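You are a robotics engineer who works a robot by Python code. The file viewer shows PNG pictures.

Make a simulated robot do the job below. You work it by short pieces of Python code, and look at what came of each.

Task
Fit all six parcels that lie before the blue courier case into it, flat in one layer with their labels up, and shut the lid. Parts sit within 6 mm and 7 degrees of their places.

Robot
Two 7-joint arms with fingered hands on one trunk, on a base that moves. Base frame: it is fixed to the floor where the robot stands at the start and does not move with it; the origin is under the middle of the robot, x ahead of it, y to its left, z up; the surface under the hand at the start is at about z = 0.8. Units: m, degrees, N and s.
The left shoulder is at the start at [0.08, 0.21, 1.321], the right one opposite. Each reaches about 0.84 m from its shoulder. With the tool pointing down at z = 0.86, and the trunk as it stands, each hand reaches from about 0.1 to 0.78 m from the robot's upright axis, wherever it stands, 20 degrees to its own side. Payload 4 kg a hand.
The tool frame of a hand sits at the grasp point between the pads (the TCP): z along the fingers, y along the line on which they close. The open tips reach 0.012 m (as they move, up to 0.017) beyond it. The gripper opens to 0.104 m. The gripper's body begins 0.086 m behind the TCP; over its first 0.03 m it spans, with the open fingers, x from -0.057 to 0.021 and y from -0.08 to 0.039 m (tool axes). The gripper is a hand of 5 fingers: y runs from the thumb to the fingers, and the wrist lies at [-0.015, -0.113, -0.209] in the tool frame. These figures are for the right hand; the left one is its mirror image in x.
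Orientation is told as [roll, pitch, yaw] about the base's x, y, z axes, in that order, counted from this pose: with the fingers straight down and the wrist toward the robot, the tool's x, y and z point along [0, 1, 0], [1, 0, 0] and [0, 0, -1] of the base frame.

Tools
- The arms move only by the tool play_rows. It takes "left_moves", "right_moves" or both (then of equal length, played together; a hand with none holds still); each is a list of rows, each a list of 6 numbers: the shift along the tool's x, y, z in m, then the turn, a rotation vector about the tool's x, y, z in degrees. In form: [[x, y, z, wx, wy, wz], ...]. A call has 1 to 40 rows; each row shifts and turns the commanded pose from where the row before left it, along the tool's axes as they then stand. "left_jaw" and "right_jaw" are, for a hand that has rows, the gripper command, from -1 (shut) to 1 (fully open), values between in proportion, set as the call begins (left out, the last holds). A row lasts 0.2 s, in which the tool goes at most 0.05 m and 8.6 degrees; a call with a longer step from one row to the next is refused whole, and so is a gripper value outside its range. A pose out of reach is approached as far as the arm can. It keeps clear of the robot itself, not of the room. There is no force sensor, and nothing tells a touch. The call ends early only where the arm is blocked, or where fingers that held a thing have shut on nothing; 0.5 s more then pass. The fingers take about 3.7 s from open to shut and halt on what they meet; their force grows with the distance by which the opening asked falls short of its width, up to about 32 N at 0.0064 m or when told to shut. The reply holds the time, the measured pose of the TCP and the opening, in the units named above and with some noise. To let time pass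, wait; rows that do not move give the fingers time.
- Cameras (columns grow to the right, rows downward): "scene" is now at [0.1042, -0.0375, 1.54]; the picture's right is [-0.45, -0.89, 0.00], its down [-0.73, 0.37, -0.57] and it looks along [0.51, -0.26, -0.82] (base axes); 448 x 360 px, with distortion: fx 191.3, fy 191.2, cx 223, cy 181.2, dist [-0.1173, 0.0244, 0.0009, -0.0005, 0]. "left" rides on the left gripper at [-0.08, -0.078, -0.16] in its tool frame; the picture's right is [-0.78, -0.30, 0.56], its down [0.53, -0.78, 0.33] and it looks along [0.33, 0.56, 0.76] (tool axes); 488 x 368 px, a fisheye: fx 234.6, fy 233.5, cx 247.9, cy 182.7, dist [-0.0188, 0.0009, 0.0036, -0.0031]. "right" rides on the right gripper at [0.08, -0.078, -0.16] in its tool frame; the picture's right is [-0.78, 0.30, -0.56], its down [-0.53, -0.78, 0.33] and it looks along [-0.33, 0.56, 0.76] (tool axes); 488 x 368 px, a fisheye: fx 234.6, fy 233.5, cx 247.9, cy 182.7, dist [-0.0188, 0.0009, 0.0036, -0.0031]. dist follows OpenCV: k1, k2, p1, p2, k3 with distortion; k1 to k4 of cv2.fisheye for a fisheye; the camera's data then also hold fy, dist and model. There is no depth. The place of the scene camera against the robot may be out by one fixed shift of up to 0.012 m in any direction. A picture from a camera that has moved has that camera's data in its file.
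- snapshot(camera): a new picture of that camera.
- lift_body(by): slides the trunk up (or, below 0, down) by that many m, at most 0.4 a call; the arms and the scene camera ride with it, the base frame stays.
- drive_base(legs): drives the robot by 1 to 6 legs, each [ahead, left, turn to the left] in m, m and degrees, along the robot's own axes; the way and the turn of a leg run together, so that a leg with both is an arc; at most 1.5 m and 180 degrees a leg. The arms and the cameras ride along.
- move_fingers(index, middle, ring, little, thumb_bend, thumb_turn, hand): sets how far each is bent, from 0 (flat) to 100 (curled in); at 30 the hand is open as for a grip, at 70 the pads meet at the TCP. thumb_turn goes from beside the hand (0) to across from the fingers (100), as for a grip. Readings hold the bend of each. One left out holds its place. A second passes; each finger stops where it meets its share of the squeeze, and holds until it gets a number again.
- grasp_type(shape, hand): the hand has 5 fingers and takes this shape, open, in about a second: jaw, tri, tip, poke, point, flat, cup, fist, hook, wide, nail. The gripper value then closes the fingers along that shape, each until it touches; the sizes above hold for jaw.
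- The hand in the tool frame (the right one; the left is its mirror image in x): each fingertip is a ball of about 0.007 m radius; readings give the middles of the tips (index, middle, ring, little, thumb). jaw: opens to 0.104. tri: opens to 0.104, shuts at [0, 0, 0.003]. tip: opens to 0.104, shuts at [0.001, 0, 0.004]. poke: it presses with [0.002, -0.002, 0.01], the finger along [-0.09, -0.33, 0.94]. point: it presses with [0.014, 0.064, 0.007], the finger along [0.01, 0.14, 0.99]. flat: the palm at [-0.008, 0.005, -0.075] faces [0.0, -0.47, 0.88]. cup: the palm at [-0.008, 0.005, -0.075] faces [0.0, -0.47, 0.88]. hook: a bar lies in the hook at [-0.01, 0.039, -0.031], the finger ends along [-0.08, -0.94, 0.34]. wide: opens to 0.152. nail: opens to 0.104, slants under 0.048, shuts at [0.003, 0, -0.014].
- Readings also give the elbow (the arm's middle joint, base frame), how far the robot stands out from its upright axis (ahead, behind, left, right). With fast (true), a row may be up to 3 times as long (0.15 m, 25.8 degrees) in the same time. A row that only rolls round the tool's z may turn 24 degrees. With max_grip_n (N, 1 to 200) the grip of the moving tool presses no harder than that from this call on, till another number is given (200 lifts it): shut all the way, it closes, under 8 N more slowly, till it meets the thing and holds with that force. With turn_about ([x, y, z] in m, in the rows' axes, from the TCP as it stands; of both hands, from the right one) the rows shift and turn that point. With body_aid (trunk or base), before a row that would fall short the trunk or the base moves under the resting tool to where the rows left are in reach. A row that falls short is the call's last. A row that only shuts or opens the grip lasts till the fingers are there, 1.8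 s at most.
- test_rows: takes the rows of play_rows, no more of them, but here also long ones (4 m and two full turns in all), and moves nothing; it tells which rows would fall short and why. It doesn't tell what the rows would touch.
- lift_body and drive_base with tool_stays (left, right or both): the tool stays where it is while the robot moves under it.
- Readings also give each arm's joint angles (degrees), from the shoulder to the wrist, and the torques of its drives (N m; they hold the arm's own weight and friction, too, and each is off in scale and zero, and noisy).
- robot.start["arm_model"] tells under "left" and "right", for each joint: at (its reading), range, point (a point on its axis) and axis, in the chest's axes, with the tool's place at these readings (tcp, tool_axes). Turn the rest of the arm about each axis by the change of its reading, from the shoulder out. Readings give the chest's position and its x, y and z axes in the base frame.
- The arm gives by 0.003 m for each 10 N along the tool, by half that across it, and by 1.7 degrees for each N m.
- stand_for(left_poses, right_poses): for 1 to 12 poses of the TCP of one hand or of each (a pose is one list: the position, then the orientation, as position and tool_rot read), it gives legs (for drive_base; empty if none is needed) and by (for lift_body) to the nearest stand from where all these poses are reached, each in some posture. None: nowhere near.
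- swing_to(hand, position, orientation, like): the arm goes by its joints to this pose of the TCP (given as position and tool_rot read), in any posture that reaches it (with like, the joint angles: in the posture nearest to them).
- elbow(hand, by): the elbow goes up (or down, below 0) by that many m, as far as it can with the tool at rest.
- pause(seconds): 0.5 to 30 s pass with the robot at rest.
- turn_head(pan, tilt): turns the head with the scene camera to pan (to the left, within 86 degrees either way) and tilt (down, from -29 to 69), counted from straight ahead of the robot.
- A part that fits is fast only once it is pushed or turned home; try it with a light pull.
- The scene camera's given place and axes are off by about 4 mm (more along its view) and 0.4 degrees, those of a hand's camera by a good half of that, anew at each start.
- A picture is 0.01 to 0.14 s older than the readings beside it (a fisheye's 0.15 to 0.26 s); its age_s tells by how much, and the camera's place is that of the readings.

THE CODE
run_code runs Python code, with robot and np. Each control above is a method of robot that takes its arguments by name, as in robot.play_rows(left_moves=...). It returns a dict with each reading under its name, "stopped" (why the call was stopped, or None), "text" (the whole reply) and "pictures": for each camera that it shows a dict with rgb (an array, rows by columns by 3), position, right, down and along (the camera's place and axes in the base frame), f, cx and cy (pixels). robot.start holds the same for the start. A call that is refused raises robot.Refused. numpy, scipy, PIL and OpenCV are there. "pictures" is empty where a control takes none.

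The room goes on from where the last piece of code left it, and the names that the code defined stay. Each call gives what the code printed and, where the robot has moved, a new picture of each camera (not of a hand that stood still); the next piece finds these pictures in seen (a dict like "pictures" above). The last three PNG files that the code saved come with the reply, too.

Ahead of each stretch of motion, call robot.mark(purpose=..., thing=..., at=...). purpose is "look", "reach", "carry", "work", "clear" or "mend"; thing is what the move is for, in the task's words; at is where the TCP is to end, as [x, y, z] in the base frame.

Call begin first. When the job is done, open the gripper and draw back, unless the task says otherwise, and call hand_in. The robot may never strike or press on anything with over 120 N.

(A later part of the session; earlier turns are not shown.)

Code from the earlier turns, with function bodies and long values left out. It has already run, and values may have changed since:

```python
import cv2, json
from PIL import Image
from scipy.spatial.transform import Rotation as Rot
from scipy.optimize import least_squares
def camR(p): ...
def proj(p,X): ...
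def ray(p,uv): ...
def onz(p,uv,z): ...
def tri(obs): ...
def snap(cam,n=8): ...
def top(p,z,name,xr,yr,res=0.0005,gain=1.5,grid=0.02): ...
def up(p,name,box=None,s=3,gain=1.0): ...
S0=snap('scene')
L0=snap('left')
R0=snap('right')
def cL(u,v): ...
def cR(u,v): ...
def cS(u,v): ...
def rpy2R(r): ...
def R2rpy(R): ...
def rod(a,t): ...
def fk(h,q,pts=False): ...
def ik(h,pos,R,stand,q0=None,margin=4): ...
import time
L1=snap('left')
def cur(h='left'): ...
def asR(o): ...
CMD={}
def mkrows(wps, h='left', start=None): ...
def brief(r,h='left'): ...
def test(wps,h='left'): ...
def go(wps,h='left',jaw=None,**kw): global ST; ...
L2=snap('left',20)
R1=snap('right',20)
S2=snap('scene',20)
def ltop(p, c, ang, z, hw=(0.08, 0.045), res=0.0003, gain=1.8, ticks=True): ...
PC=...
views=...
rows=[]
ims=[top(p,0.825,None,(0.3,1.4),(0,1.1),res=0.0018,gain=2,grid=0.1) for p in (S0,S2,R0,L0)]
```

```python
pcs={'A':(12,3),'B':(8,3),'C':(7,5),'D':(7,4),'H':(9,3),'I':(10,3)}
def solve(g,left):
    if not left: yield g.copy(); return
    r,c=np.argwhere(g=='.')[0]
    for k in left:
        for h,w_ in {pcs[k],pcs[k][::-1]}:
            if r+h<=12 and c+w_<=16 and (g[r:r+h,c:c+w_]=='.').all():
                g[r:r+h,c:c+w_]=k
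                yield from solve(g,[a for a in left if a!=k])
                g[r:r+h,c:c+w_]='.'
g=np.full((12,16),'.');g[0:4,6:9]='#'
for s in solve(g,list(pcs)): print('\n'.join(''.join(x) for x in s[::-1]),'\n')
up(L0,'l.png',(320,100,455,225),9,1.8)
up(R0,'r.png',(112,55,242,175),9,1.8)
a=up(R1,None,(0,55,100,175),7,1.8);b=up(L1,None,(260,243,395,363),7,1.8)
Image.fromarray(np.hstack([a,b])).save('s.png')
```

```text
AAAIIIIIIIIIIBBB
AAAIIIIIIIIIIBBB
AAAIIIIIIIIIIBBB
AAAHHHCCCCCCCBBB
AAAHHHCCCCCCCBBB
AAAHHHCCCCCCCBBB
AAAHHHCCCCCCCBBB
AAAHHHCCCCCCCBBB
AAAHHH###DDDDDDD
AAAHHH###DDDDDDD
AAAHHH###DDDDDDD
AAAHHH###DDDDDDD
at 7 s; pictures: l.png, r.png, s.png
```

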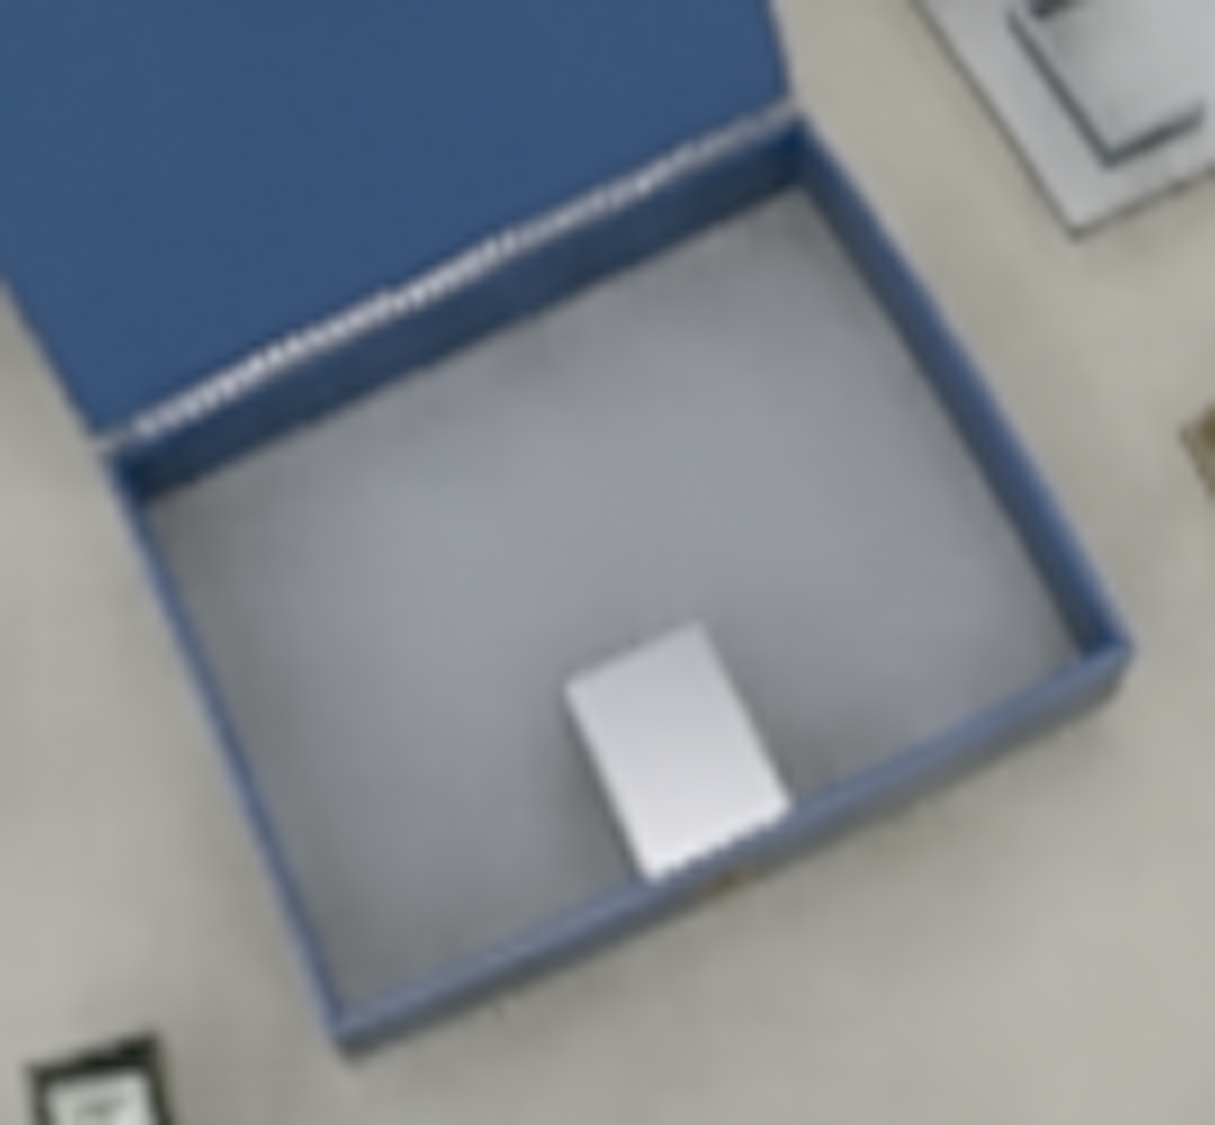

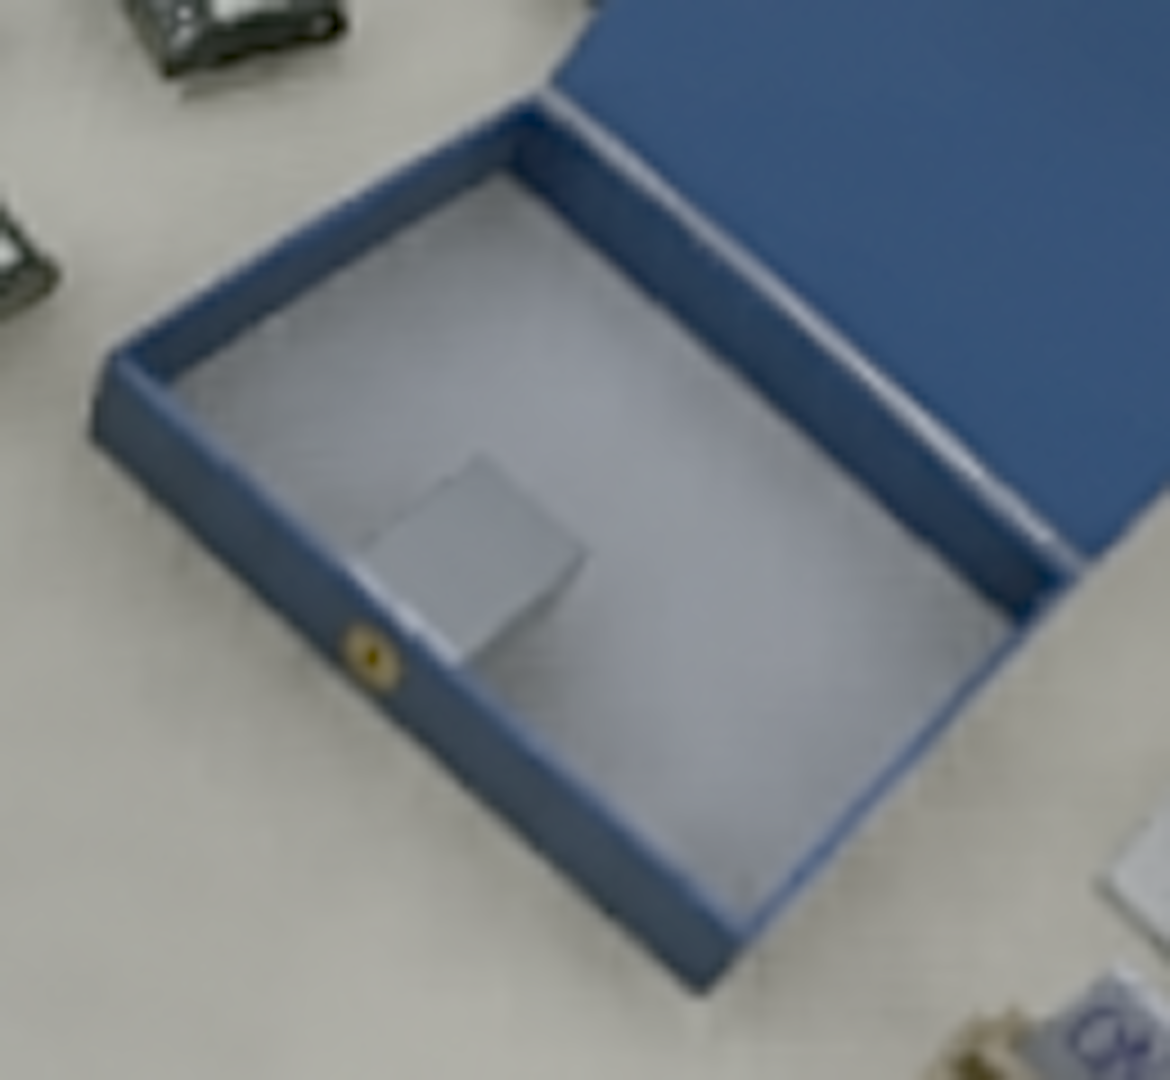

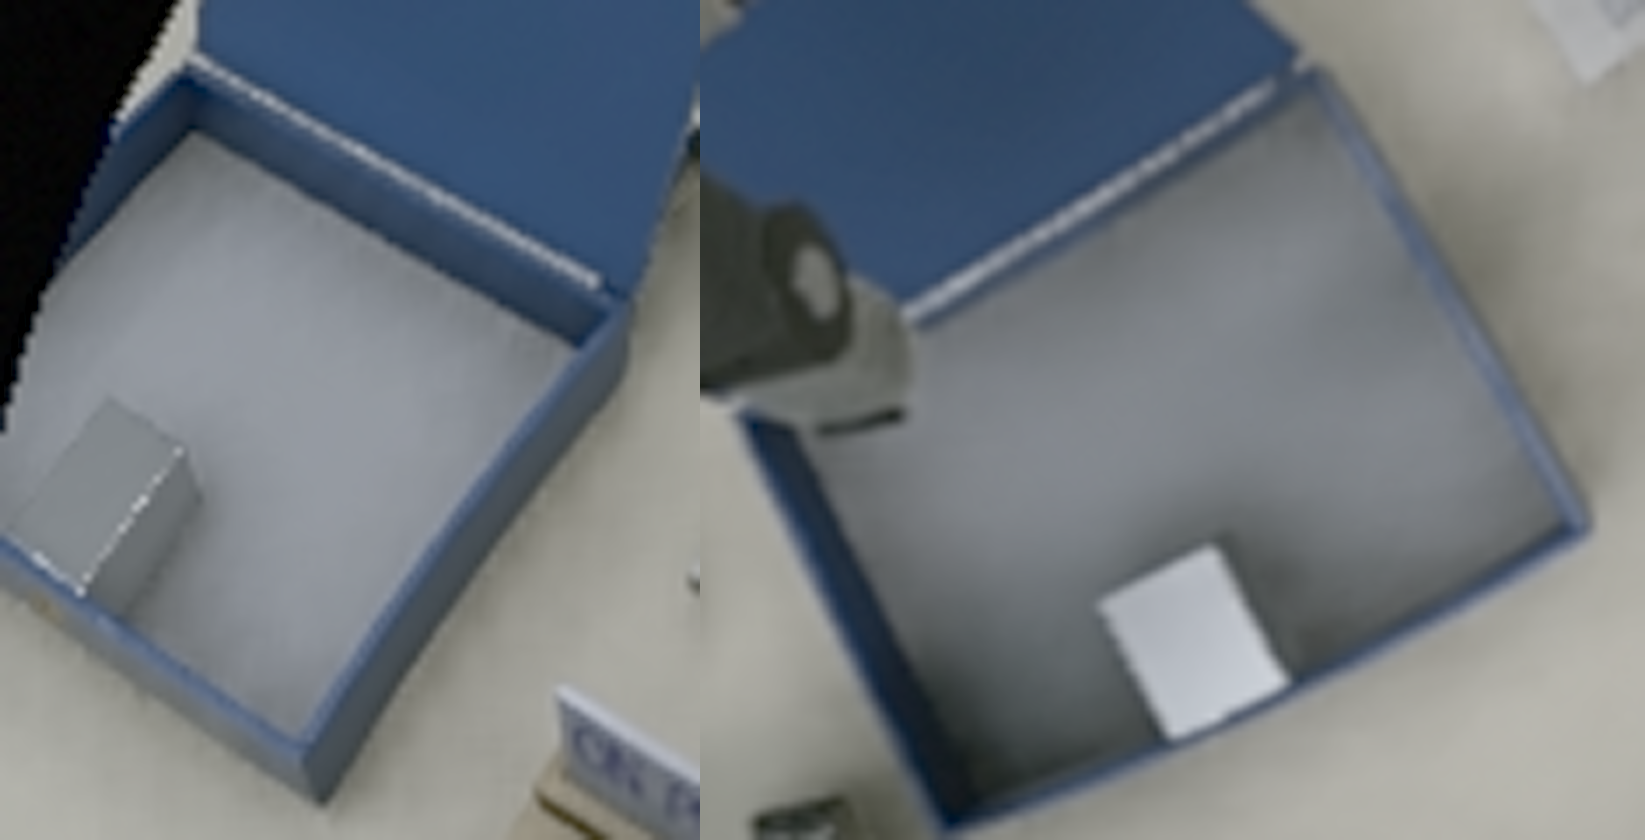

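```python
from scipy.ndimage import map_coordinates, gaussian_filter1d
handpoly=np.array([(0,232),(50,218),(75,218),(128,167),(168,135),(195,135),(235,152),(252,165),(246,180),(220,195),(195,200),(225,215),(245,245),(262,265),(285,273),(294,295),(290,308),(255,305),(215,290),(178,270),(165,305),(142,330),(135,368),(0,368)])
def hmask(cam):
    m=np.zeros((368,488),np.uint8);pl=handpoly.copy()
    if cam=='right': pl[:,0]=500-pl[:,0]
    cv2.fillPoly(m,[pl.astype(np.int32)],1);m=cv2.dilate(m,np.ones((9,9),np.uint8))
    yy,xx=np.mgrid[:368,:488];m[np.hypot(xx-247.9,yy-182.7)>250]=1
    return m
HM={'left':hmask('left'),'right':hmask('right')}
def edgefind(p,P0,P1,Pd,nseg=3,rng=3.0,mask=None,vis=None):
    # edge P0-P1; Pd: 3D direction toward the BRIGHT side
    out=[];g=p['rgb']@[.4,.5,.1];H_,W_=g.shape
    for k in range(nseg):
        s=(k+np.linspace(0,1,15))/nseg
        X=P0+(P1-P0)*s[:,None];uv=proj(p,X);tg=proj(p,X+(P1-P0)*1e-3)-uv;tg/=np.linalg.norm(tg,axis=1)[:,None]+1e-12
        n=np.c_[-tg[:,1],tg[:,0]];sg=np.sign(((proj(p,X+np.array(Pd)*1e-3)-uv)*n).sum(1));n*=sg[:,None]
        if uv.min()<5 or uv[:,0].max()>W_-6 or uv[:,1].max()>H_-6: continue
        if mask is not None and mask[uv[:,1].astype(int),uv[:,0].astype(int)].any(): continue
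        if vis is not None and not vis(X): continue
        o=np.arange(-rng-1,rng+1.01,0.1)
        q=uv[:,None,:]+o[None,:,None]*n[:,None,:]
        pr=map_coordinates(g,[q[...,1],q[...,0]],order=3,prefilter=False).mean(0)
        d=gaussian_filter1d(pr,2,order=1)*10;d[:10]=-1e9;d[-10:]=-1e9
        i=d.argmax()
        if i<=10 or i>=len(o)-11 or d[i]<3: continue
        out.append((s[7],uv[7]+o[i]*n[7],n[7],d[i]))
    return out
M=dict(ox=.545,oy=-.131,yaw=-9.3,W=.193,D=.146,t=.004,zr=.845,zf=.814,zt=.81,u0=.073,u1=.108,v1=.049,zb=.842,lv=.198,lz=.991,
       Ax=.568,Ay=.043,Az=.832,Aa=-35,Al=.068,Aw=.022,Bx=.535,By=-.064,Bz=.832,Ba=-15,Bl=.068,Bw=.022,Cx=.694,Cy=-.039,Cz=.832,Ca=62,Cl=.063,Cw=.025,Dx=.832,Dy=-.019,Dz=.832,Da=-69,Dl=.063,Dw=.026,
       Ix=.417,Iy=-.656,Iz=.832,Ia=-19,Il=.066,Iw=.021,Hx=.763,Hy=-.319,Hz=.832,Ha=-7,Hl=.066,Hw=.021,
       tx=.468,ty=.138,ta=-12.0,bias=0.)
def CF(m):
    a=np.radians(m['yaw']);ev=np.array([np.cos(a),np.sin(a),0]);eu=np.array([np.sin(a),-np.cos(a),0]);o=np.array([m['ox'],m['oy'],0])
    return o,eu,ev
def c2w(u,v,z,m=None):
    o,eu,ev=CF(m or M);return o+u*eu+v*ev+np.array([0,0,z])
def w2c(X,m=None):
    o,eu,ev=CF(m or M);X=np.asarray(X,float);return np.stack([(X-o)@eu,(X-o)@ev,X[...,2]],-1)
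def edges(m,cp):
    o,eu,ev=CF(m);cu,cv,cz=w2c(cp,m);W,D,t=m['W'],m['D'],m['t'];E={}
    C=lambda u,v,z:o+u*eu+v*ev+np.array([0,0,z])
    z=m['zf'] if cu>0 else m['zr'];E['Li']=(C(0,.015,z),C(0,D-.015,z),eu)
    z=m['zt'] if cu<-t else m['zr'];E['Lo']=(C(-t,.01,z),C(-t,D-.015,z),-eu)
    z=m['zf'] if cu<W else m['zr'];E['Ri']=(C(W,.015,z),C(W,D-.02,z),-eu)
    z=m['zt'] if cu>W+t else m['zr'];E['Ro']=(C(W+t,.01,z),C(W+t,D-.015,z),eu)
    z=m['zf'] if cv>0 else m['zr'];E['Fi1']=(C(.02,0,z),C(.06,0,z),ev);E['Fi2']=(C(.135,0,z),C(.178,0,z),ev)
    z=m['zt'] if cv<-t else m['zr'];E['Fo1']=(C(.008,-t,z),C(.07,-t,z),-ev);E['Fo2']=(C(.115,-t,z),C(.185,-t,z),-ev)
    z=m['zf'] if cv<D else m['zr'];E['Bi']=(C(.015,D,z),C(W-.025,D,z),-ev)
    E['kL']=(C(m['u0'],.01,m['zb']),C(m['u0'],.042,m['zb']),eu);E['kR']=(C(m['u1'],.01,m['zb']),C(m['u1'],.042,m['zb']),-eu);E['kB']=(C(.079,m['v1'],m['zb']),C(.102,m['v1'],m['zb']),-ev)
    E['lT1']=(C(.005,m['lv'],m['lz']),C(.06,m['lv'],m['lz']),np.array([0,0,1.]));E['lT2']=(C(.135,m['lv'],m['lz']),C(.185,m['lv'],m['lz']),np.array([0,0,1.]))
    for k in 'ABCDHI':
        a=np.radians(m[k+'a']);e1=np.array([np.cos(a),np.sin(a),0]);e2=np.array([-np.sin(a),np.cos(a),0]);c=np.array([m[k+'x'],m[k+'y'],m[k+'z']]);l=m[k+'l']/2;w=m[k+'w']/2
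        for s,nm in((1,'p'),(-1,'m')):
            E['_'+k+'s'+nm]=(c+s*w*e2-.8*l*e1,c+s*w*e2+.8*l*e1,-s*e2);E['_'+k+'e'+nm]=(c+s*l*e1-.5*w*e2,c+s*l*e1+.5*w*e2,-s*e1)
    a=np.radians(m['ta']);e1=np.array([np.cos(a),np.sin(a),0]);e2=np.array([np.sin(a),-np.cos(a),0]);c=np.array([m['tx'],m['ty'],m['zt']])
    E['TL']=(c+.08*e1,c+.55*e1,e2)
    return E
def hitbox(a,b,lo,hi):
    d=b-a;d=np.where(np.abs(d)<1e-9,1e-9,d);t0=(np.array(lo)-a)/d;t1=(np.array(hi)-a)/d
    tn=np.minimum(t0,t1).max(-1);tf=np.maximum(t0,t1).min(-1);return (tn<tf)&(tf>0)&(tn<1)
def visf(nm,cp,m):
    W,D,t=m['W'],m['D'],m['t'];g=.003
    bx={'L':([-t-g,-t,.8],[g,D+t,m['zr']]),'R':([W-g,-t,.8],[W+t+g,D+t,m['zr']]),'F':([-t,-t-g,.8],[W+t,g,m['zr']]),'B':([-t,D-g,.8],[W+t,D+t+g,m['zr']]),'k':([m['u0']-g,0,.8],[m['u1']+g,m['v1']+g,m['zb']])}
    def f(X):
        if nm[0] not in 'LRFB' or nm[1]!='i': return True
        a=w2c(X,m);c=w2c(cp,m);a=a+(a-c)*((a[:,2]-m['zf'])/(c[2]-a[:,2]))[:,None]
        return not any(hitbox(a,c,*b).any() for k,b in bx.items() if k!=nm[0])
    return f
CAL={c:np.zeros(6) for c in('left','right','scene')}
def fix(p,cam,d=None):
    d=CAL[cam] if d is None else d;R=camR(p);q=dict(p);q['position']=np.array(p['position'])+R.T@d[:3]
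    R2=Rot.from_rotvec(np.radians(d[3:])).as_matrix().T@R;q['right'],q['down'],q['along']=R2;return q
PICS={'L0':(L0,'left','Ri Ro Bi Fi1 Fi2 kL kR kB lT1 lT2 _Ae _B _C _De TL Li Lo'),'R0':(R0,'right','Li Lo Bi Fi1 Fi2 Fo1 Fo2 lT1 lT2 _Ae _Be _C _De TL'),
'L1':(L1,'left','Li Lo Ri Ro Fo1 Fo2 kL kR kB _C lT2'),'R1':(R1,'right','Li Ri Ro Bi Fi2 lT2 _I _Hep'),'L2':(L2,'left','_C _Ds _Dep _H Ri'),
'S2':(S2,'scene','Ri Ro Bi Fi1 Fi2 Fo1 Fo2 kL kR kB lT1 lT2 _Ae _B _C _De _I TL'),'S0':(S0,'scene','Ri Ro Bi Fi1 Fi2 Fo1 Fo2 lT1 lT2 _Ae _Be')}
def collect(m,PD):
    obs={}
    for n,(p,cam,sel) in PICS.items():
        q=fix(p,cam,CAL[cam]+PD.get(n,0));E=edges(m,q['position']);obs[n]=[]
        for nm,(a,b,d) in E.items():
            if any(nm.startswith(s) for s in sel.split()):
                ns=max(1,int(round(np.linalg.norm(b-a)/(0.035 if nm!='TL' else .1))))
                for o in edgefind(q,a,b,d,ns,2.5,p.get('mask',HM.get(cam)),visf(nm,q['position'],m)): obs[n].append((nm,)+o)
    return obs
PD={}
def bundle(it=3,verbose=True):
    global M
    keys=list(M);cams=list(CAL);names=list(PICS)
    for _ in range(it):
        obs=collect(M,PD);M0=dict(M)
        def un(x):
            m=dict(zip(keys,x[:len(keys)]));r=x[len(keys):].reshape(-1,6);return m,dict(zip(cams,r[:3])),dict(zip(names,r[3:]))
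        def f(x,det=False):
            m,cal,pd=un(x);res=[];D_={}
            for n in names:
                p,cam,_s=PICS[n];q=fix(p,cam,cal[cam]+pd[n]);E=edges(m,q['position'])
                if not obs[n]: continue
                X=np.array([E[o[0]][0]+(E[o[0]][1]-E[o[0]][0])*o[1] for o in obs[n]])
                e=((proj(q,X)-np.array([o[2] for o in obs[n]]))*np.array([o[3] for o in obs[n]])).sum(1)+m['bias']
                res.append(e/0.25);D_[n]=[(o[0],round(v,1)) for o,v in zip(obs[n],e)]
                res.append(pd[n]/([.0004]*3+[.06]*3 if cam!='scene' else [.004]*3+[.1]*3))
            for c in cams: res.append(cal[c]/([.002]*3+[.25]*3 if c!='scene' else [.007]*3+[.4]*3))
            res.append([(m[k]-M0[k])/(5 if (k[-1]=='a' or k=='yaw') else .3 if k=='bias' else .01) for k in keys]);res.append([(m['t']-.004)/.001,m['bias']/.2]+[(m[k+'z']-m['Cz'])/.002 for k in 'HI'])
            return D_ if det else np.concatenate(res)
        x0=np.r_[[M[k] for k in keys],np.concatenate([CAL[c] for c in cams]),np.concatenate([PD.get(n,np.zeros(6)) for n in names])]
        s=least_squares(f,x0,loss='soft_l1',x_scale='jac',max_nfev=12)
        m,cal,pd=un(s.x);M=m;CAL.update(cal);PD.update(pd)
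    sd=np.sqrt(np.diag(np.linalg.pinv(s.jac.T@s.jac)))
    print({k:(round(M[k],4),round(sd[i],4)) for i,k in enumerate(keys)});print({c:CAL[c].round(4) for c in cams});print({c:PD[c].round(4) for c in names})
    if verbose:
        for n,v in f(s.x,True).items(): print(n,' '.join('%s:%.1f'%a for a in v))
np.set_printoptions(suppress=True,linewidth=160,legacy='1.25') if np.__version__>='2' else np.set_printoptions(suppress=True,linewidth=160)
t=time.time();bundle();print(time.time()-t)
```

```text
{'ox': (0.5507, 0.0013), 'oy': (-0.1264, 0.0013), 'yaw': (-9.2218, 0.151), 'W': (0.1982, 0.0007), 'D': (0.1488, 0.0008), 't': (0.005, 0.0005), 'zr': (0.8362, 0.002), 'zf': (0.8108, 0.002), 'zt': (0.8073, 0.002), 'u0': (0.0749, 0.0005), 'u1': (0.1105, 0.0007), 'v1': (0.0477, 0.0006), 'zb': (0.8354, 0.0021), 'lv': (0.2054, 0.0011), 'lz': (0.9891, 0.002), 'Ax': (0.5704, 0.0059), 'Ay': (0.0405, 0.0082), 'Az': (0.8277, 0.0036), 'Aa': (-34.9805, 5.0), 'Al': (0.0663, 0.0008), 'Aw': (0.022, 0.01), 'Bx': (0.5386, 0.0016), 'By': (-0.0602, 0.0014), 'Bz': (0.824, 0.0028), 'Ba': (-15.7802, 1.0385), 'Bl': (0.066, 0.0008), 'Bw': (0.0214, 0.0006), 'Cx': (0.697, 0.0013), 'Cy': (-0.0372, 0.0015), 'Cz': (0.8269, 0.002), 'Ca': (61.9738, 5.0), 'Cl': (0.0618, 0.0006), 'Cw': (0.0231, 0.0006), 'Dx': (0.835, 0.0016), 'Dy': (-0.0179, 0.0018), 'Dz': (0.8296, 0.0036), 'Da': (-69.0376, 5.0), 'Dl': (0.0607, 0.0009), 'Dw': (0.0254, 0.0007), 'Ix': (0.4176, 0.0013), 'Iy': (-0.659, 0.0018), 'Iz': (0.8274, 0.0027), 'Ia': (-17.9165, 5.0), 'Il': (0.064, 0.0008), 'Iw': (0.0186, 0.0015), 'Hx': (0.7656, 0.0012), 'Hy': (-0.3195, 0.0014), 'Hz': (0.8256, 0.0024), 'Ha': (-8.6631, 5.0), 'Hl': (0.0648, 0.0008), 'Hw': (0.0216, 0.0007), 'tx': (0.4692, 0.0098), 'ty': (0.1484, 0.0029), 'ta': (-11.9608, 0.2063), 'bias': (-0.1365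, 0.0742)}
{'left': array([-0.002 , -0.0005,  0.0024, -0.0715, -0.0649,  0.0344]), 'right': array([ 0.0027,  0.0014, -0.0005,  0.1189, -0.2184,  0.0411]), 'scene': array([ 0.0023, -0.0055,  0.0062, -0.1543, -0.0299, -0.0071])}
{'L0': array([-0.0002, -0.0002,  0.0002,  0.0341, -0.0184, -0.0041]), 'R0': array([-0.0001,  0.0002, -0.0001, -0.0149, -0.0512, -0.0351]), 'L1': array([ 0.0001,  0.0002, -0.0001, -0.0443,  0.0069,  0.013 ]), 'R1': array([ 0.0002, -0.0002,  0.0001,  0.022 ,  0.0339,  0.0389]), 'L2': array([ 0.0001, -0.    , -0.    ,  0.002 ,  0.0072, -0.0067]), 'S2': array([ 0.0022, -0.0004, -0.0002,  0.0072,  0.0011, -0.0265]), 'S0': array([-0.0013, -0.0011,  0.0019, -0.0164, -0.003 ,  0.026 ])}
L0 Li:-0.0 Li:0.2 Li:-0.1 Lo:0.3 Lo:0.2 Lo:0.1 Lo:0.1 Ri:0.1 Ri:0.1 Ri:0.1 Ro:0.1 Ro:-0.0 Ro:-0.0 Ro:-0.0 Fi1:2.1 Fi2:-0.2 Bi:0.1 Bi:0.1 Bi:0.1 Bi:-0.0 Bi:-0.0 kL:-0.1 kR:-0.1 kB:0.0 lT1:0.1 lT1:0.2 lT2:0.2 _Aep:0.0 _Aem:0.1 _Bsp:0.1 _Bsp:0.1 _Bep:0.1 _Bsm:-0.0 _Bsm:0.1 _Bem:0.0 _Csp:0.2 _Cep:0.2 _Csm:0.1 _Cem:-0.1 _Dep:0.0 _Dem:0.2 TL:0.2 TL:0.1
R0 Li:-0.1 Li:-0.1 Lo:-0.0 Lo:-0.1 Lo:-0.2 Lo:-0.2 Fi1:0.4 Fi2:0.5 Fo1:0.2 Fo1:0.1 Fo2:0.1 Fo2:0.1 Bi:0.1 Bi:-0.0 Bi:-0.0 Bi:-0.0 Bi:-0.1 lT1:-0.3 lT1:-0.2 lT2:0.1 _Aep:-0.1 _Aem:-0.1 _Bep:0.0 _Bem:-0.2 _Csp:-0.1 _Cep:-0.0 _Csm:0.1 _Cem:0.0 _Dep:-0.2 _Dem:-0.0 TL:-0.3 TL:-0.2 TL:-0.1 TL:-0.0 TL:-0.0
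L1 Li:-0.1 Li:0.1 Lo:0.2 Lo:-0.1 Lo:-0.2 Ri:-0.5 Ri:-0.3 Ri:-0.1 Ro:-0.2 Ro:-0.4 Ro:-0.2 Ro:-0.1 Fo1:0.1 Fo1:0.1 Fo2:0.1 Fo2:-0.0 kL:0.2 kR:0.2 kB:-0.0 lT2:-0.1 _Csp:-0.0 _Cep:0.1 _Csm:-0.0 _Cem:0.7
R1 Ri:-0.0 Ri:-0.1 Ri:-0.1 Ro:-0.2 Ro:-0.1 Ro:0.0 Ro:-0.1 Fi2:-0.0 Bi:-0.0 Bi:-0.0 Bi:-0.0 Bi:-0.0 Bi:-0.0 lT2:-0.1 _Hep:-0.1 _Isp:0.1 _Iep:-0.1 _Iem:-0.0
L2 _Csp:-0.1 _Cep:-0.1 _Csm:-0.1 _Cem:-0.2 _Dsp:0.0 _Dep:0.0 _Dsm:-0.0 _Hsp:-0.0 _Hep:0.0 _Hsm:-0.0 _Hem:-0.0
S2 Ri:-0.1 Ri:-0.1 Ri:-0.1 Ro:0.1 Ro:0.1 Ro:-0.1 Ro:0.0 Fi1:0.6 Fi2:0.4 Fo1:0.1 Fo1:0.0 Fo2:0.0 Fo2:0.1 Bi:0.1 Bi:0.1 Bi:-0.0 Bi:-0.0 Bi:-0.0 kL:-0.2 kR:-0.1 kB:-0.0 lT1:-0.1 lT1:-0.1 lT2:0.0 _Aep:0.0 _Aem:-0.1 _Bsp:-0.2 _Bsp:-0.0 _Bep:-0.1 _Bsm:-0.0 _Bsm:-0.0 _Bem:0.1 _Csp:0.1 _Cep:-0.2 _Csm:0.1 _Cem:0.1 _Dep:0.0 _Dem:-0.6 _Isp:-0.1 _Iep:0.1 _Ism:-0.0 _Iem:0.1 TL:0.1 TL:0.1 TL:0.1 TL:0.1 TL:-0.1
S0 Ri:-0.0 Ri:-0.0 Ro:0.0 Ro:-0.1 Ro:-0.0 Ro:-0.0 Fi1:0.2 Fi2:-0.0 Fo1:0.1 Fo1:0.1 Fo2:-0.0 Fo2:0.1 Bi:0.0 Bi:0.1 Bi:0.2 Bi:0.1 Bi:0.1 lT1:0.0 lT1:0.0 lT2:0.1 _Aep:0.1 _Aem:0.1 _Bep:-0.3 _Bem:0.1
15.437812566757202
at 7 s; pictures: none, as the robot has not moved
```

```python
def handpts(h,w):
    # rough spheres (x,y,z,r) of the hand, tool frame
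    s=[];t=w/2+.007
    for x in (.006,-.011):
        for f in np.linspace(0,1,6): s.append((x+.006*f*(x>0),t+(0.035-t)*f+0.018*np.sin(np.pi*f),.003-.075*f,.008+.003*f))
    for f in np.linspace(0,1,6): s.append((0,-t+(-.035+t)*f-.012*np.sin(np.pi*f),.002-.09*f,.008+.01*f))
    for x in (-.028,-.045): s+= [(x,.03,-.05,.013),(x,.01,-.035,.012)]
    for f in np.linspace(0,1,5):
        for x in (.004,-.017,-.038): s.append((x,.025-.07*f,-.08-.045*f,.021))
    for f in np.linspace(0,1,6): s.append((-.015,-.06-.095*f,-.14-.125*f,.042))
    for f in np.linspace(0,1,5): s.append((.02+.065*f,-.09,-.178,.01))
    s.append((.084,-.085,-.17,.025))
    s=np.array(s)
    if h=='left': s[:,0]*=-1
    return s
def lidpts(ang=None):
    hv,hz=M['D']+.005,M['zr']+.002;dv,dz=M['lv']-hv,M['lz']-hz;L=np.hypot(dv,dz)
    a=np.arctan2(dz,-dv) if ang is None else np.radians(ang)
    P=[c2w(u,hv-s*np.cos(a),hz+s*np.sin(a)) for u in np.linspace(-.005,M['W']+.005,30) for s in np.linspace(0,L,24)]
    P+=[c2w(u,hv-s*np.cos(a),hz+s*np.sin(a)) for u in np.linspace(.074,.124,8) for s in np.linspace(L,L+.022,4)]
    return np.array(P)
def clear(wps,h,w):
    _,poses=mkrows(wps,h);s=handpts(h,w);LP=lidpts();o=[]
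    for p,R in poses:
        X=p+s[:,:3]@R.T;d=np.linalg.norm(X[:,None]-LP[None],axis=2).min(1)-s[:,3];o.append((int(d.min()*1000),int(d.argmin())))
    print('lid clearance mm',o)
J=lambda w:w/0.052-1
print(w2c([M['Hx'],M['Hy'],.82]))
w=[(c2w(.33,.16,.96),55),(c2w(.27,.235,.91),75),(c2w(.20,.25,.875),81.5,.03),(c2w(.155,.248,.85),81.5,.02),(c2w(.155,.248,.822),81.5,.015)]
t=test(w,'right');clear(w,'right',.055)
```

```text
[0.15611901 0.24304684 0.82      ]
20 rows: right hand would fall short: row 20 (row 20: joint 4 at its end (1 is at the shoulder); short by 0.016 m and 0.0 degrees; the last pose is in reach with the trunk moved by -0.15 m; with body_aid the robot looks for a place from which the rows are in reach)
right fingertips at the last pose, as now bent (base frame): [[0.772, -0.262, 0.819], [0.789, -0.264, 0.818], [0.805, -0.266, 0.822], [0.82, -0.27, 0.841], [0.76, -0.379, 0.82]]
lid clearance mm [(295, 2), (263, 2), (233, 2), (203, 2), (174, 2), (147, 2), (120, 2), (95, 2), (72, 2), (45, 3), (26, 3), (25, 4), (17, 22), (18, 25), (21, 28), (21, 31), (20, 34), (17, 37), (18, 37), (23, 37)]
at 7 s; pictures: scene
```

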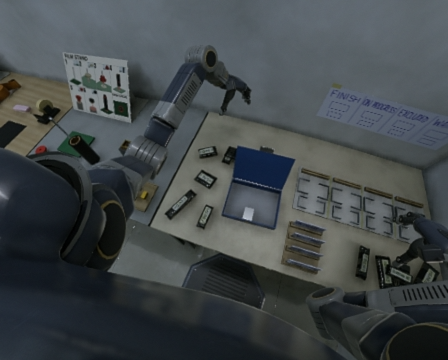

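```python
def slot(k):
    c=0.0118;cc={'A':(1.5,6),'H':(4.5,4.5),'I':(8,10.5),'B':(14.5,8),'C':(9.5,6.5),'D':(12.5,2)}[k]
    return M['W']/2+(cc[0]-8)*c,M['D']/2+(cc[1]-6)*c
stand=(0.2164,-0.1521,-15.3,1.25)
for h,nm,p,y in [('right','H',c2w(.156,.248,.822),81.5),('right','Hs',c2w(*slot('H'),.83),81),('right','Hs+',c2w(*slot('H'),.89),81),('right','I',[.418,-.655,.82],72),('right','I+',[.418,-.655,.91],72),('right','Is',c2w(*slot('I'),.87),-9),
  ('left','C',[.697,-.04,.82],-27),('left','Cs',c2w(*slot('C'),.88),-9),('left','D',[.832,-.025,.82],21),('left','Ds',c2w(*slot('D'),.88),-9),('left','A',[.57,.04,.82],-125),('left','A',[.57,.04,.82],55),('left','As',c2w(*slot('A'),.88),-99),('left','B',[.535,-.06,.82],-105),('left','Bs',c2w(*slot('B'),.88),-99),
  ('right','B',[.535,-.06,.82],75),('right','Bs',c2w(*slot('B'),.88),81),('right','A',[.57,.04,.82],55),('right','As',c2w(*slot('A'),.88),81)]:
    q,e,el=ik(h,p,rpy2R([0,0,y]),stand);print(h,nm,y,q.round(),round(e,2),el.round(2))
```

```text
right H 81.5 [-10.  56.   5.  23.  34. -81. -95.] 0.0 [ 0.47 -0.39  1.07]
right Hs 81 [ -9.  19. -22.  83.  40. -85. -63.] 0.0 [ 0.32 -0.39  0.96]
right Hs+ 81 [-10.  23. -21.  90.  42. -93. -56.] 0.0 [ 0.34 -0.39  0.97]
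right I 72 [  81.   36.  -50.   67.   59. -111. -117.] 0.0 [ 0.2  -0.54  1.  ]
right I+ 72 [  89.   51.  -66.   77.   82. -111. -102.] 0.0 [ 0.16 -0.59  1.05]
right Is -9 [-12.  18. -33.  94. -13. -81.  39.] 0.0 [ 0.31 -0.39  0.96]
left C -27 [ 20.  -3.  -6. 104.  16. -68. -28.] 0.0 [0.31 0.03 0.95]
left Cs -9 [ 11.  19. -65. 104. -15. -93.  58.] 0.0 [0.44 0.04 0.96]
left D 21 [ 22.  23. -27.  78. -15. -70.  43.] 0.0 [0.45 0.05 0.97]
left Ds -9 [   3.   22.  -72.  104.  -15. -101.   71.] 0.0 [0.45 0.03 0.97]
left A -125 [  94.   28.  -84.   93.   62. -111. -110.] 0.0 [0.35 0.17 0.98]
left A 55 [ 17. -24. -20. 118. -43. -82.  71.] 0.0 [0.21 0.03 0.98]
left As -99 [ 47.  21. -58. 100.  53. -94. -60.] 0.0 [0.42 0.1  0.97]
left B -105 [  27.   -8.   -7.  108.   36. -110. -100.] 0.0 [0.29 0.02 0.96]
left Bs -99 [ 15.  36. -56.  84.  54. -75. -40.] 0.0 [0.51 0.05 1.  ]
right B 75 [-20.  18. -39.  86.  31. -68. -33.] 0.0 [ 0.31 -0.38  0.96]
right Bs 81 [   1.   25.  -11.   85.   43. -103.  -75.] 0.0 [ 0.34 -0.41  0.97]
right A 55 [-35.  35. -48.  68.  19. -56.  10.] 0.0 [ 0.39 -0.33  1.  ]
right As 81 [-12.  28. -25.  82.  43. -87. -54.] 0.0 [ 0.36 -0.39  0.98]
at 7 s; pictures: none, as the robot has not moved
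```

```python
robot.mark(purpose='reach',thing='parcel behind the lid',at=[float(a) for a in c2w(.156,.248,.822)])
ST=robot.lift_body(by=-0.07);CMD.clear()
ST=robot.grasp_type(shape='tri',hand='right');brief(ST,'right')
t=test(w,'right')
```

```text
t 9.5 stopped None pos [0.445, -0.5871, 0.9916] rot [0.1, 0.0, -15.4] w 0.1022 
 q [34.6, 13.6, 15.5, 129.0, 26.6, -114.4, -33.2] elbow [0.2697, -0.409, 0.9553] chest [0.2171, -0.1518, 1.2511] 
 tq [-0.13, 6.77, -0.26, 4.85, 0.34, 0.63, 0.02] bend [31.0, 30.0, 92.0, 92.0, 30.0, 97.0] 
 tips [[0.0089, 0.0579, 0.0031], [-0.0097, 0.0593, 0.0033], [-0.0247, -0.0071, -0.0497], [-0.0374, -0.0092, -0.056], [0.0, -0.0594, 0.0018]]
20 rows: every row is in reach
right fingertips at the last pose, as now bent (base frame): [[0.769, -0.26, 0.82], [0.787, -0.261, 0.819], [0.793, -0.329, 0.873], [0.804, -0.332, 0.879], [0.76, -0.377, 0.821]]
at 10 s; pictures: scene, right, left
```

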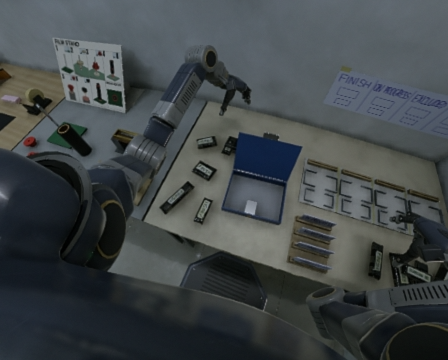

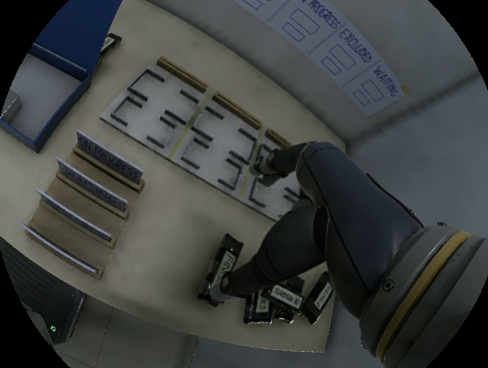

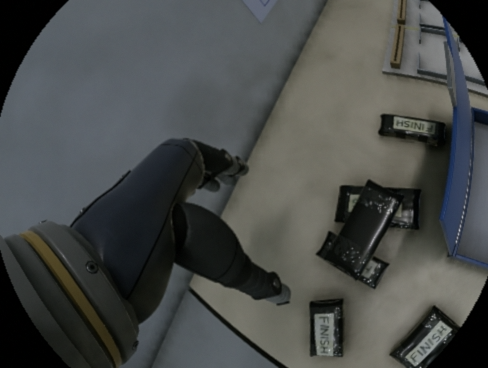

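```python
L3=snap('left');R3=snap('right');S3=snap('scene')
r=go(w[:3],'right',jaw=J(.056))
L4=snap('left');R4=snap('right');S4=snap('scene')
up(R4,'r.png',None,2.5,1.8);up(L4,'l.png',(300,0,488,200),5,1.8)
```

```text
t 13.0 stopped None pos [0.762, -0.3634, 0.8751] rot [0.2, 0.1, 81.6] w 0.0558 
 q [-0.8, 55.1, -10.5, 36.3, 45.5, -90.7, -89.4] elbow [0.463, -0.4345, 1.0611] chest [0.2176, -0.1513, 1.2504] 
 tq [0.35, 18.35, 1.82, 6.82, 0.59, 0.06, 0.06] bend [48.0, 48.0, 95.0, 96.0, 49.0, 100.0] 
 tips [[0.0082, 0.0352, 0.004], [-0.009, 0.035, 0.0037], [-0.0254, -0.0074, -0.0561], [-0.0368, -0.0078, -0.061], [-0.0002, -0.0368, 0.0037]]
 err mm [-3.4  0.5  0.1]
at 13 s; pictures: scene, right, r.png, l.png
```

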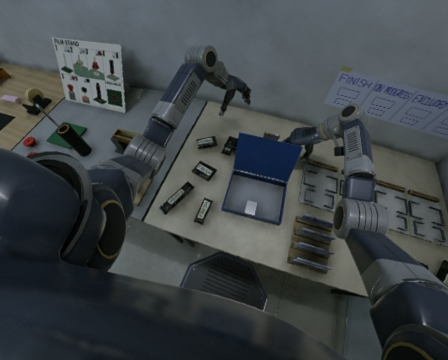

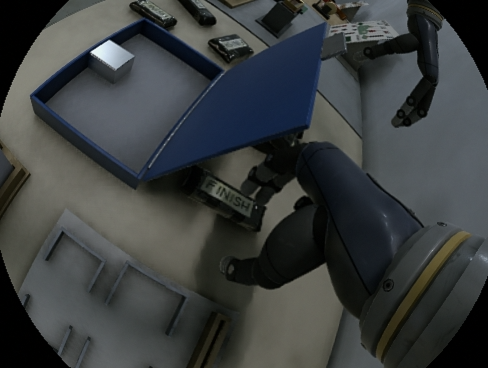

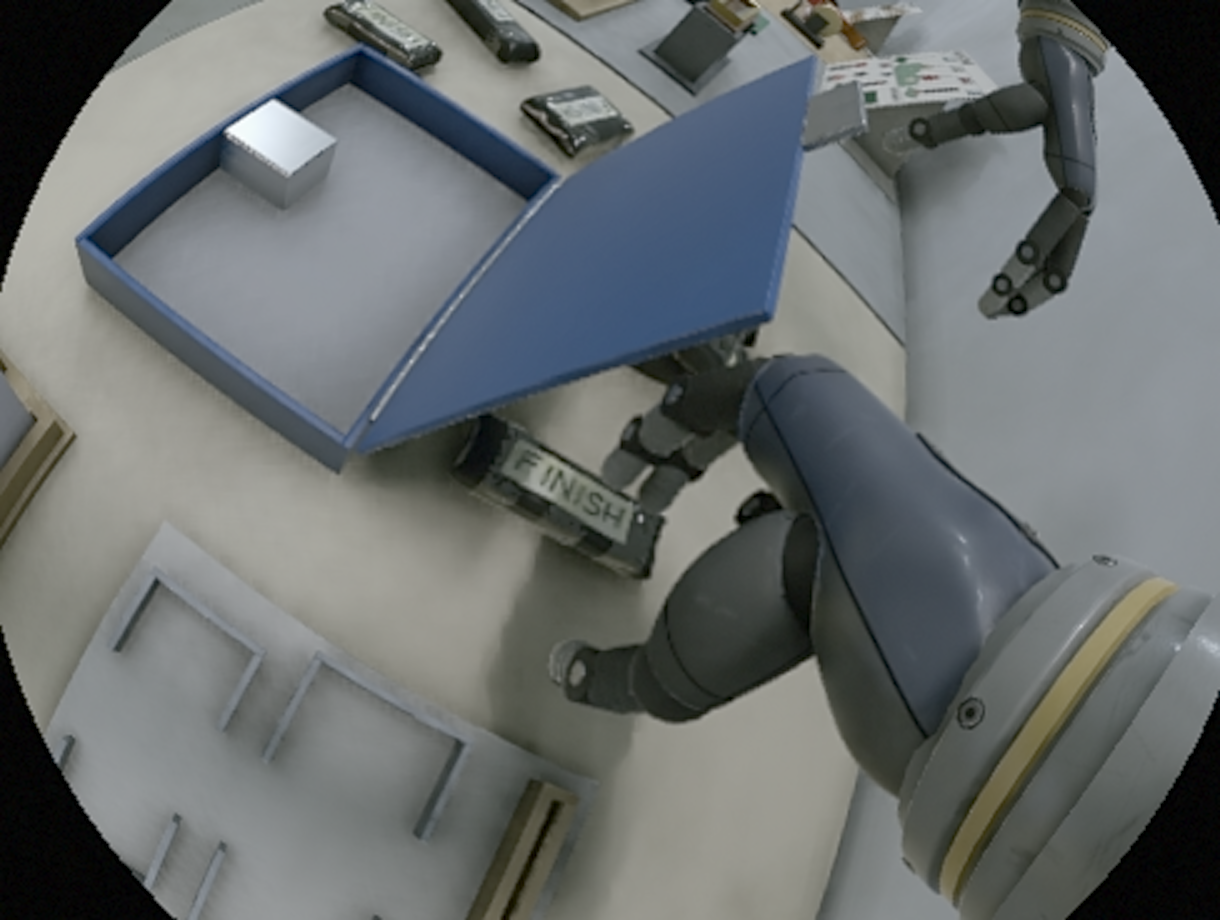

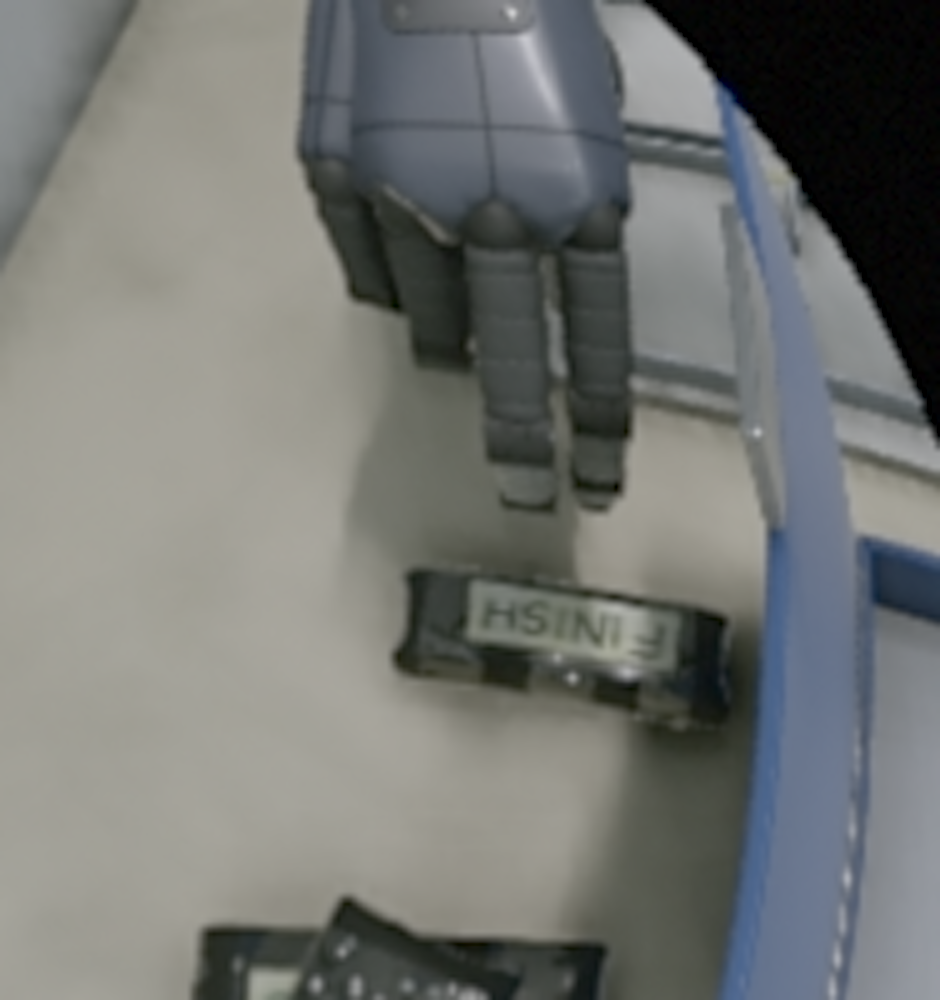

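```python
def state():
    global ST
    r=robot.snapshot(camera='scene')
    if 'left_position' in r: ST=r
    return r
r=state();print(r.keys()); print(r['text'][:900])
def toolpose(p,h):
    # tool pose from a hand picture's nominal camera pose
    Rc,pc=MOUNT[h];R=camR(p).T@Rc;return np.array(p['position'])-R@pc,R
MOUNT={}
for h,p in(('left',L0),('right',R0)):
    R=rpy2R(robot.start[h+'_tool_rot']);MOUNT[h]=(camR(p)@R,R.T@(p['position']-robot.start[h+'_position']));print(MOUNT[h])
a,b=toolpose(R4,'right');print(a,R2rpy(b))
PICS['R4']=(R4,'right','Li Lo Ri Ro Fi1 Fi2 Fo1 Fo2 _H _Ce')
PICS['R3']=(R3,'right','Ri Ro Bi lT2 _Hep')
PICS['L3']=(L3,'left','_Ds _Dep _H Ri _Cs')
PICS['S3']=(S3,'scene',PICS['S2'][2])
M['Ca']=63;M['Da']=-68.5
bundle(2)
```

```text
dict_keys(['stopped', 'text', 'taken', 'pictures'])
taken
(array([[-0.77637222, -0.29622705,  0.55636369],
       [ 0.53442138, -0.77722338,  0.33199026],
       [ 0.33407106,  0.55512927,  0.7617165 ]]), array([-0.08102278, -0.07777721, -0.15890615]))
(array([[-0.77622891,  0.29513054, -0.55707157],
       [-0.53418135, -0.77721902,  0.3326252 ],
       [-0.33482861,  0.55572997,  0.760948  ]]), array([ 0.07798012, -0.07798036, -0.16042829]))
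[ 0.76005045 -0.36291262  0.87491752] [ 0.17303289  0.15667285 81.7339014 ]
{'ox': (0.5498, 0.0007), 'oy': (-0.1235, 0.0007), 'yaw': (-9.2258, 0.1306), 'W': (0.1991, 0.0006), 'D': (0.1497, 0.0006), 't': (0.0048, 0.0004), 'zr': (0.8349, 0.0021), 'zf': (0.8079, 0.0021), 'zt': (0.8046, 0.0021), 'u0': (0.0756, 0.0005), 'u1': (0.1108, 0.0006), 'v1': (0.048, 0.0006), 'zb': (0.8334, 0.0023), 'lv': (0.206, 0.0009), 'lz': (0.9881, 0.0022), 'Ax': (0.5685, 0.0059), 'Ay': (0.0419, 0.0083), 'Az': (0.825, 0.0035), 'Aa': (-34.9812, 4.9999), 'Al': (0.0662, 0.0008), 'Aw': (0.022, 0.01), 'Bx': (0.5378, 0.0011), 'By': (-0.0571, 0.0008), 'Bz': (0.8218, 0.0028), 'Ba': (-15.9738, 0.9574), 'Bl': (0.0663, 0.0007), 'Bw': (0.021, 0.0006), 'Cx': (0.6972, 0.0008), 'Cy': (-0.034, 0.0009), 'Cz': (0.8239, 0.0021), 'Ca': (62.9366, 5.0002), 'Cl': (0.062, 0.0005), 'Cw': (0.0231, 0.0005), 'Dx': (0.8359, 0.0011), 'Dy': (-0.015, 0.0011), 'Dz': (0.8257, 0.0031), 'Da': (-68.5123, 5.0), 'Dl': (0.0606, 0.0009), 'Dw': (0.0253, 0.0005), 'Ix': (0.4159, 0.0009), 'Iy': (-0.659, 0.0014), 'Iz': (0.8248, 0.0028), 'Ia': (-17.9203, 5.0), 'Il': (0.0645, 0.0008), 'Iw': (0.0182, 0.001), 'Hx': (0.7657, 0.0006), 'Hy': (-0.3178, 0.0007), 'Hz': (0.8228, 0.0021), 'Ha': (-8.7008, 5.0002), 'Hl': (0.0646, 0.0004), 'Hw': (0.0193, 0.0004), 'tx': (0.4712, 0.0098), 'ty': (0.1524, 0.0025), 'ta': (-12.1147, 0.18), 'bias': (-0.1737, 0.0628)}
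{'left': array([-0.0033,  0.0017,  0.0029, -0.0748,  0.0219,  0.109 ]), 'right': array([ 0.0014,  0.0006, -0.0031, -0.0785, -0.3028, -0.0112]), 'scene': array([ 0.0005, -0.0055,  0.0044, -0.2485, -0.0045,  0.0187])}
{'L0': array([-0.0006, -0.0002,  0.0003,  0.0233, -0.0822, -0.0058]), 'R0': array([-0.0001,  0.0002, -0.    , -0.0216, -0.047 , -0.0307]), 'L1': array([ 0.0002,  0.0001, -0.    , -0.0103,  0.0264, -0.0032]), 'R1': array([ 0.0002,  0.    ,  0.0003,  0.004 ,  0.1887, -0.0105]), 'L2': array([ 0.0003, -0.    ,  0.    , -0.0026,  0.019 , -0.0277]), 'S2': array([ 0.0008, -0.0008,  0.0003,  0.0037,  0.0084, -0.024 ]), 'S0': array([-0.0015,  0.0001,  0.0003, -0.0209, -0.0068,  0.0137]), 'R4': array([-0.    ,  0.    , -0.0003, -0.0085, -0.0253,  0.0104]), 'R3': array([ 0.    , -0.0002, -0.0001,  0.0218, -0.008 ,  0.0298]), 'L3': array([-0.0001,  0.0002, -0.0002, -0.0134,  0.0075,  0.0535]), 'S3': array([ 0.0008, -0.0008,  0.0007,  0.0035, -0.0018,  0.011 ])}
L0 Li:-0.1 Li:0.0 Li:-0.3 Lo:0.2 Lo:0.1 Lo:-0.0 Lo:0.1 Ri:0.1 Ri:0.1 Ri:0.2 Ro:-0.0 Ro:-0.0 Ro:-0.0 Ro:-0.0 Fi1:2.2 Fi2:-0.1 Bi:0.1 Bi:0.1 Bi:0.1 Bi:-0.0 Bi:-0.0 kL:-0.0 kR:-0.1 kB:0.0 lT1:0.2 lT1:0.2 lT2:0.3 _Aep:0.1 _Aem:0.1 _Bsp:0.1 _Bsp:0.1 _Bep:0.1 _Bsm:0.0 _Bsm:0.1 _Bem:-0.0 _Csp:0.1 _Cep:0.2 _Csm:0.1 _Cem:-0.1 _Dep:0.0 _Dem:0.3 TL:0.2 TL:0.1
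R0 Li:-0.0 Li:-0.1 Lo:0.0 Lo:-0.1 Lo:-0.1 Lo:-0.0 Fi1:0.5 Fi2:0.6 Fo1:0.1 Fo1:0.1 Fo2:0.1 Fo2:0.1 Bi:0.1 Bi:-0.0 Bi:-0.0 Bi:-0.0 Bi:-0.1 lT1:-0.2 lT1:-0.1 lT2:0.1 _Aep:-0.2 _Aem:-0.0 _Bep:0.0 _Bem:-0.1 _Csp:-0.3 _Cep:0.2 _Csm:0.1 _Cem:-0.2 _Dep:-0.2 _Dem:0.1 TL:-0.2 TL:-0.2 TL:-0.2 TL:-0.1 TL:-0.1
L1 Li:-0.0 Li:0.2 Lo:0.2 Lo:-0.1 Lo:-0.2 Ri:-0.6 Ri:-0.4 Ri:-0.2 Ro:-0.2 Ro:-0.4 Ro:-0.2 Ro:-0.2 Fo1:0.1 Fo1:0.0 Fo2:-0.0 Fo2:-0.0 kL:0.4 kR:0.3 kB:0.0 lT2:-0.1 _Csp:0.0 _Cep:0.2 _Csm:-0.1 _Cem:0.5
R1 Ri:-0.1 Ri:-0.0 Ri:-0.1 Ro:-0.0 Ro:0.0 Ro:0.0 Ro:-0.1 Fi2:-0.0 Bi:0.0 Bi:0.0 Bi:-0.1 Bi:-0.1 Bi:-0.1 lT2:-0.2 _Hep:-0.0 _Isp:0.0 _Iep:-0.1 _Iem:-0.0
L2 _Csp:-0.0 _Cep:-0.1 _Csm:-0.2 _Cem:-0.1 _Dsp:0.2 _Dep:0.1 _Dsm:-0.1 _Hsp:0.5 _Hep:0.1 _Hsm:0.7 _Hem:0.1
S2 Ri:-0.1 Ri:-0.1 Ri:-0.1 Ro:0.0 Ro:0.1 Ro:-0.1 Ro:-0.1 Fi1:0.6 Fi2:0.4 Fo1:0.2 Fo1:0.1 Fo2:0.1 Fo2:0.1 Bi:0.0 Bi:0.0 Bi:-0.1 Bi:-0.1 Bi:-0.1 kL:-0.2 kR:-0.1 kB:-0.1 lT1:-0.2 lT1:-0.1 lT2:-0.0 _Aep:0.1 _Aem:-0.2 _Bsp:-0.2 _Bsp:0.0 _Bep:-0.1 _Bsm:-0.1 _Bsm:-0.1 _Bem:0.1 _Csp:0.0 _Cep:-0.2 _Csm:0.0 _Cem:0.1 _Dep:0.0 _Dem:-0.7 _Isp:-0.0 _Iep:0.1 _Ism:0.0 _Iem:-0.0 TL:0.0 TL:0.1 TL:0.1 TL:0.2 TL:-0.0
S0 Ri:-0.0 Ri:-0.0 Ro:-0.0 Ro:-0.0 Ro:-0.0 Ro:-0.0 Fi1:0.2 Fi2:0.1 Fo1:0.1 Fo1:0.0 Fo2:0.0 Fo2:0.0 Bi:0.0 Bi:0.0 Bi:0.1 Bi:0.0 Bi:0.0 lT1:0.1 lT1:-0.0 lT2:0.1 _Aep:0.1 _Aem:0.0 _Bep:-0.4 _Bem:0.0
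R4 Li:-0.0 Li:0.1 Li:0.2 Lo:0.7 Lo:0.0 Lo:-0.4 Lo:-0.7 Ri:-0.2 Ri:3.3 Ro:0.1 Fi2:-0.8 Fo1:-0.1 Fo1:-0.1 Fo2:-0.0 Fo2:0.1 _Cep:-0.4 _Cem:0.0 _Hsp:-0.0 _Hep:-0.1 _Hsm:-0.1 _Hem:-0.0
R3 Ri:-0.0 Ri:-0.1 Ro:-0.1 Ro:-0.0 Ro:-0.1 Ro:-0.0 Bi:0.0 Bi:-0.1 Bi:-0.1 Bi:-0.1 _Hep:0.0
L3 _Csm:0.1 _Dsp:-0.1 _Dep:-0.0 _Dsm:0.1 _Hsp:-0.2 _Hep:0.1 _Hsm:-0.2 _Hem:-0.0
S3 Ri:-0.0 Ri:-0.0 Ri:-0.0 Ro:0.0 Ro:0.0 Ro:0.0 Ro:0.0 Fi1:0.6 Fi2:0.4 Fo1:0.1 Fo1:0.2 Fo2:-0.0 Fo2:0.1 Bi:0.0 Bi:0.0 Bi:0.0 Bi:0.0 Bi:0.0 kL:-0.2 kR:-0.1 kB:0.0 lT1:-0.1 lT1:-0.1 lT2:0.0 _Aep:-0.0 _Aem:0.0 _Bsp:-0.1 _Bsp:-0.0 _Bep:0.1 _Bsm:-0.1 _Bsm:0.0 _Bem:0.1 _Csp:0.1 _Cep:0.0 _Csm:0.0 _Cem:0.1 _Dep:0.0 _Dem:-0.3 _Isp:-0.0 _Iep:0.2 _Ism:-0.0 _Iem:0.0 TL:0.0 TL:0.1 TL:-0.0 TL:-0.0 TL:-0.0
at 13 s; pictures: none, as the robot has not moved
```

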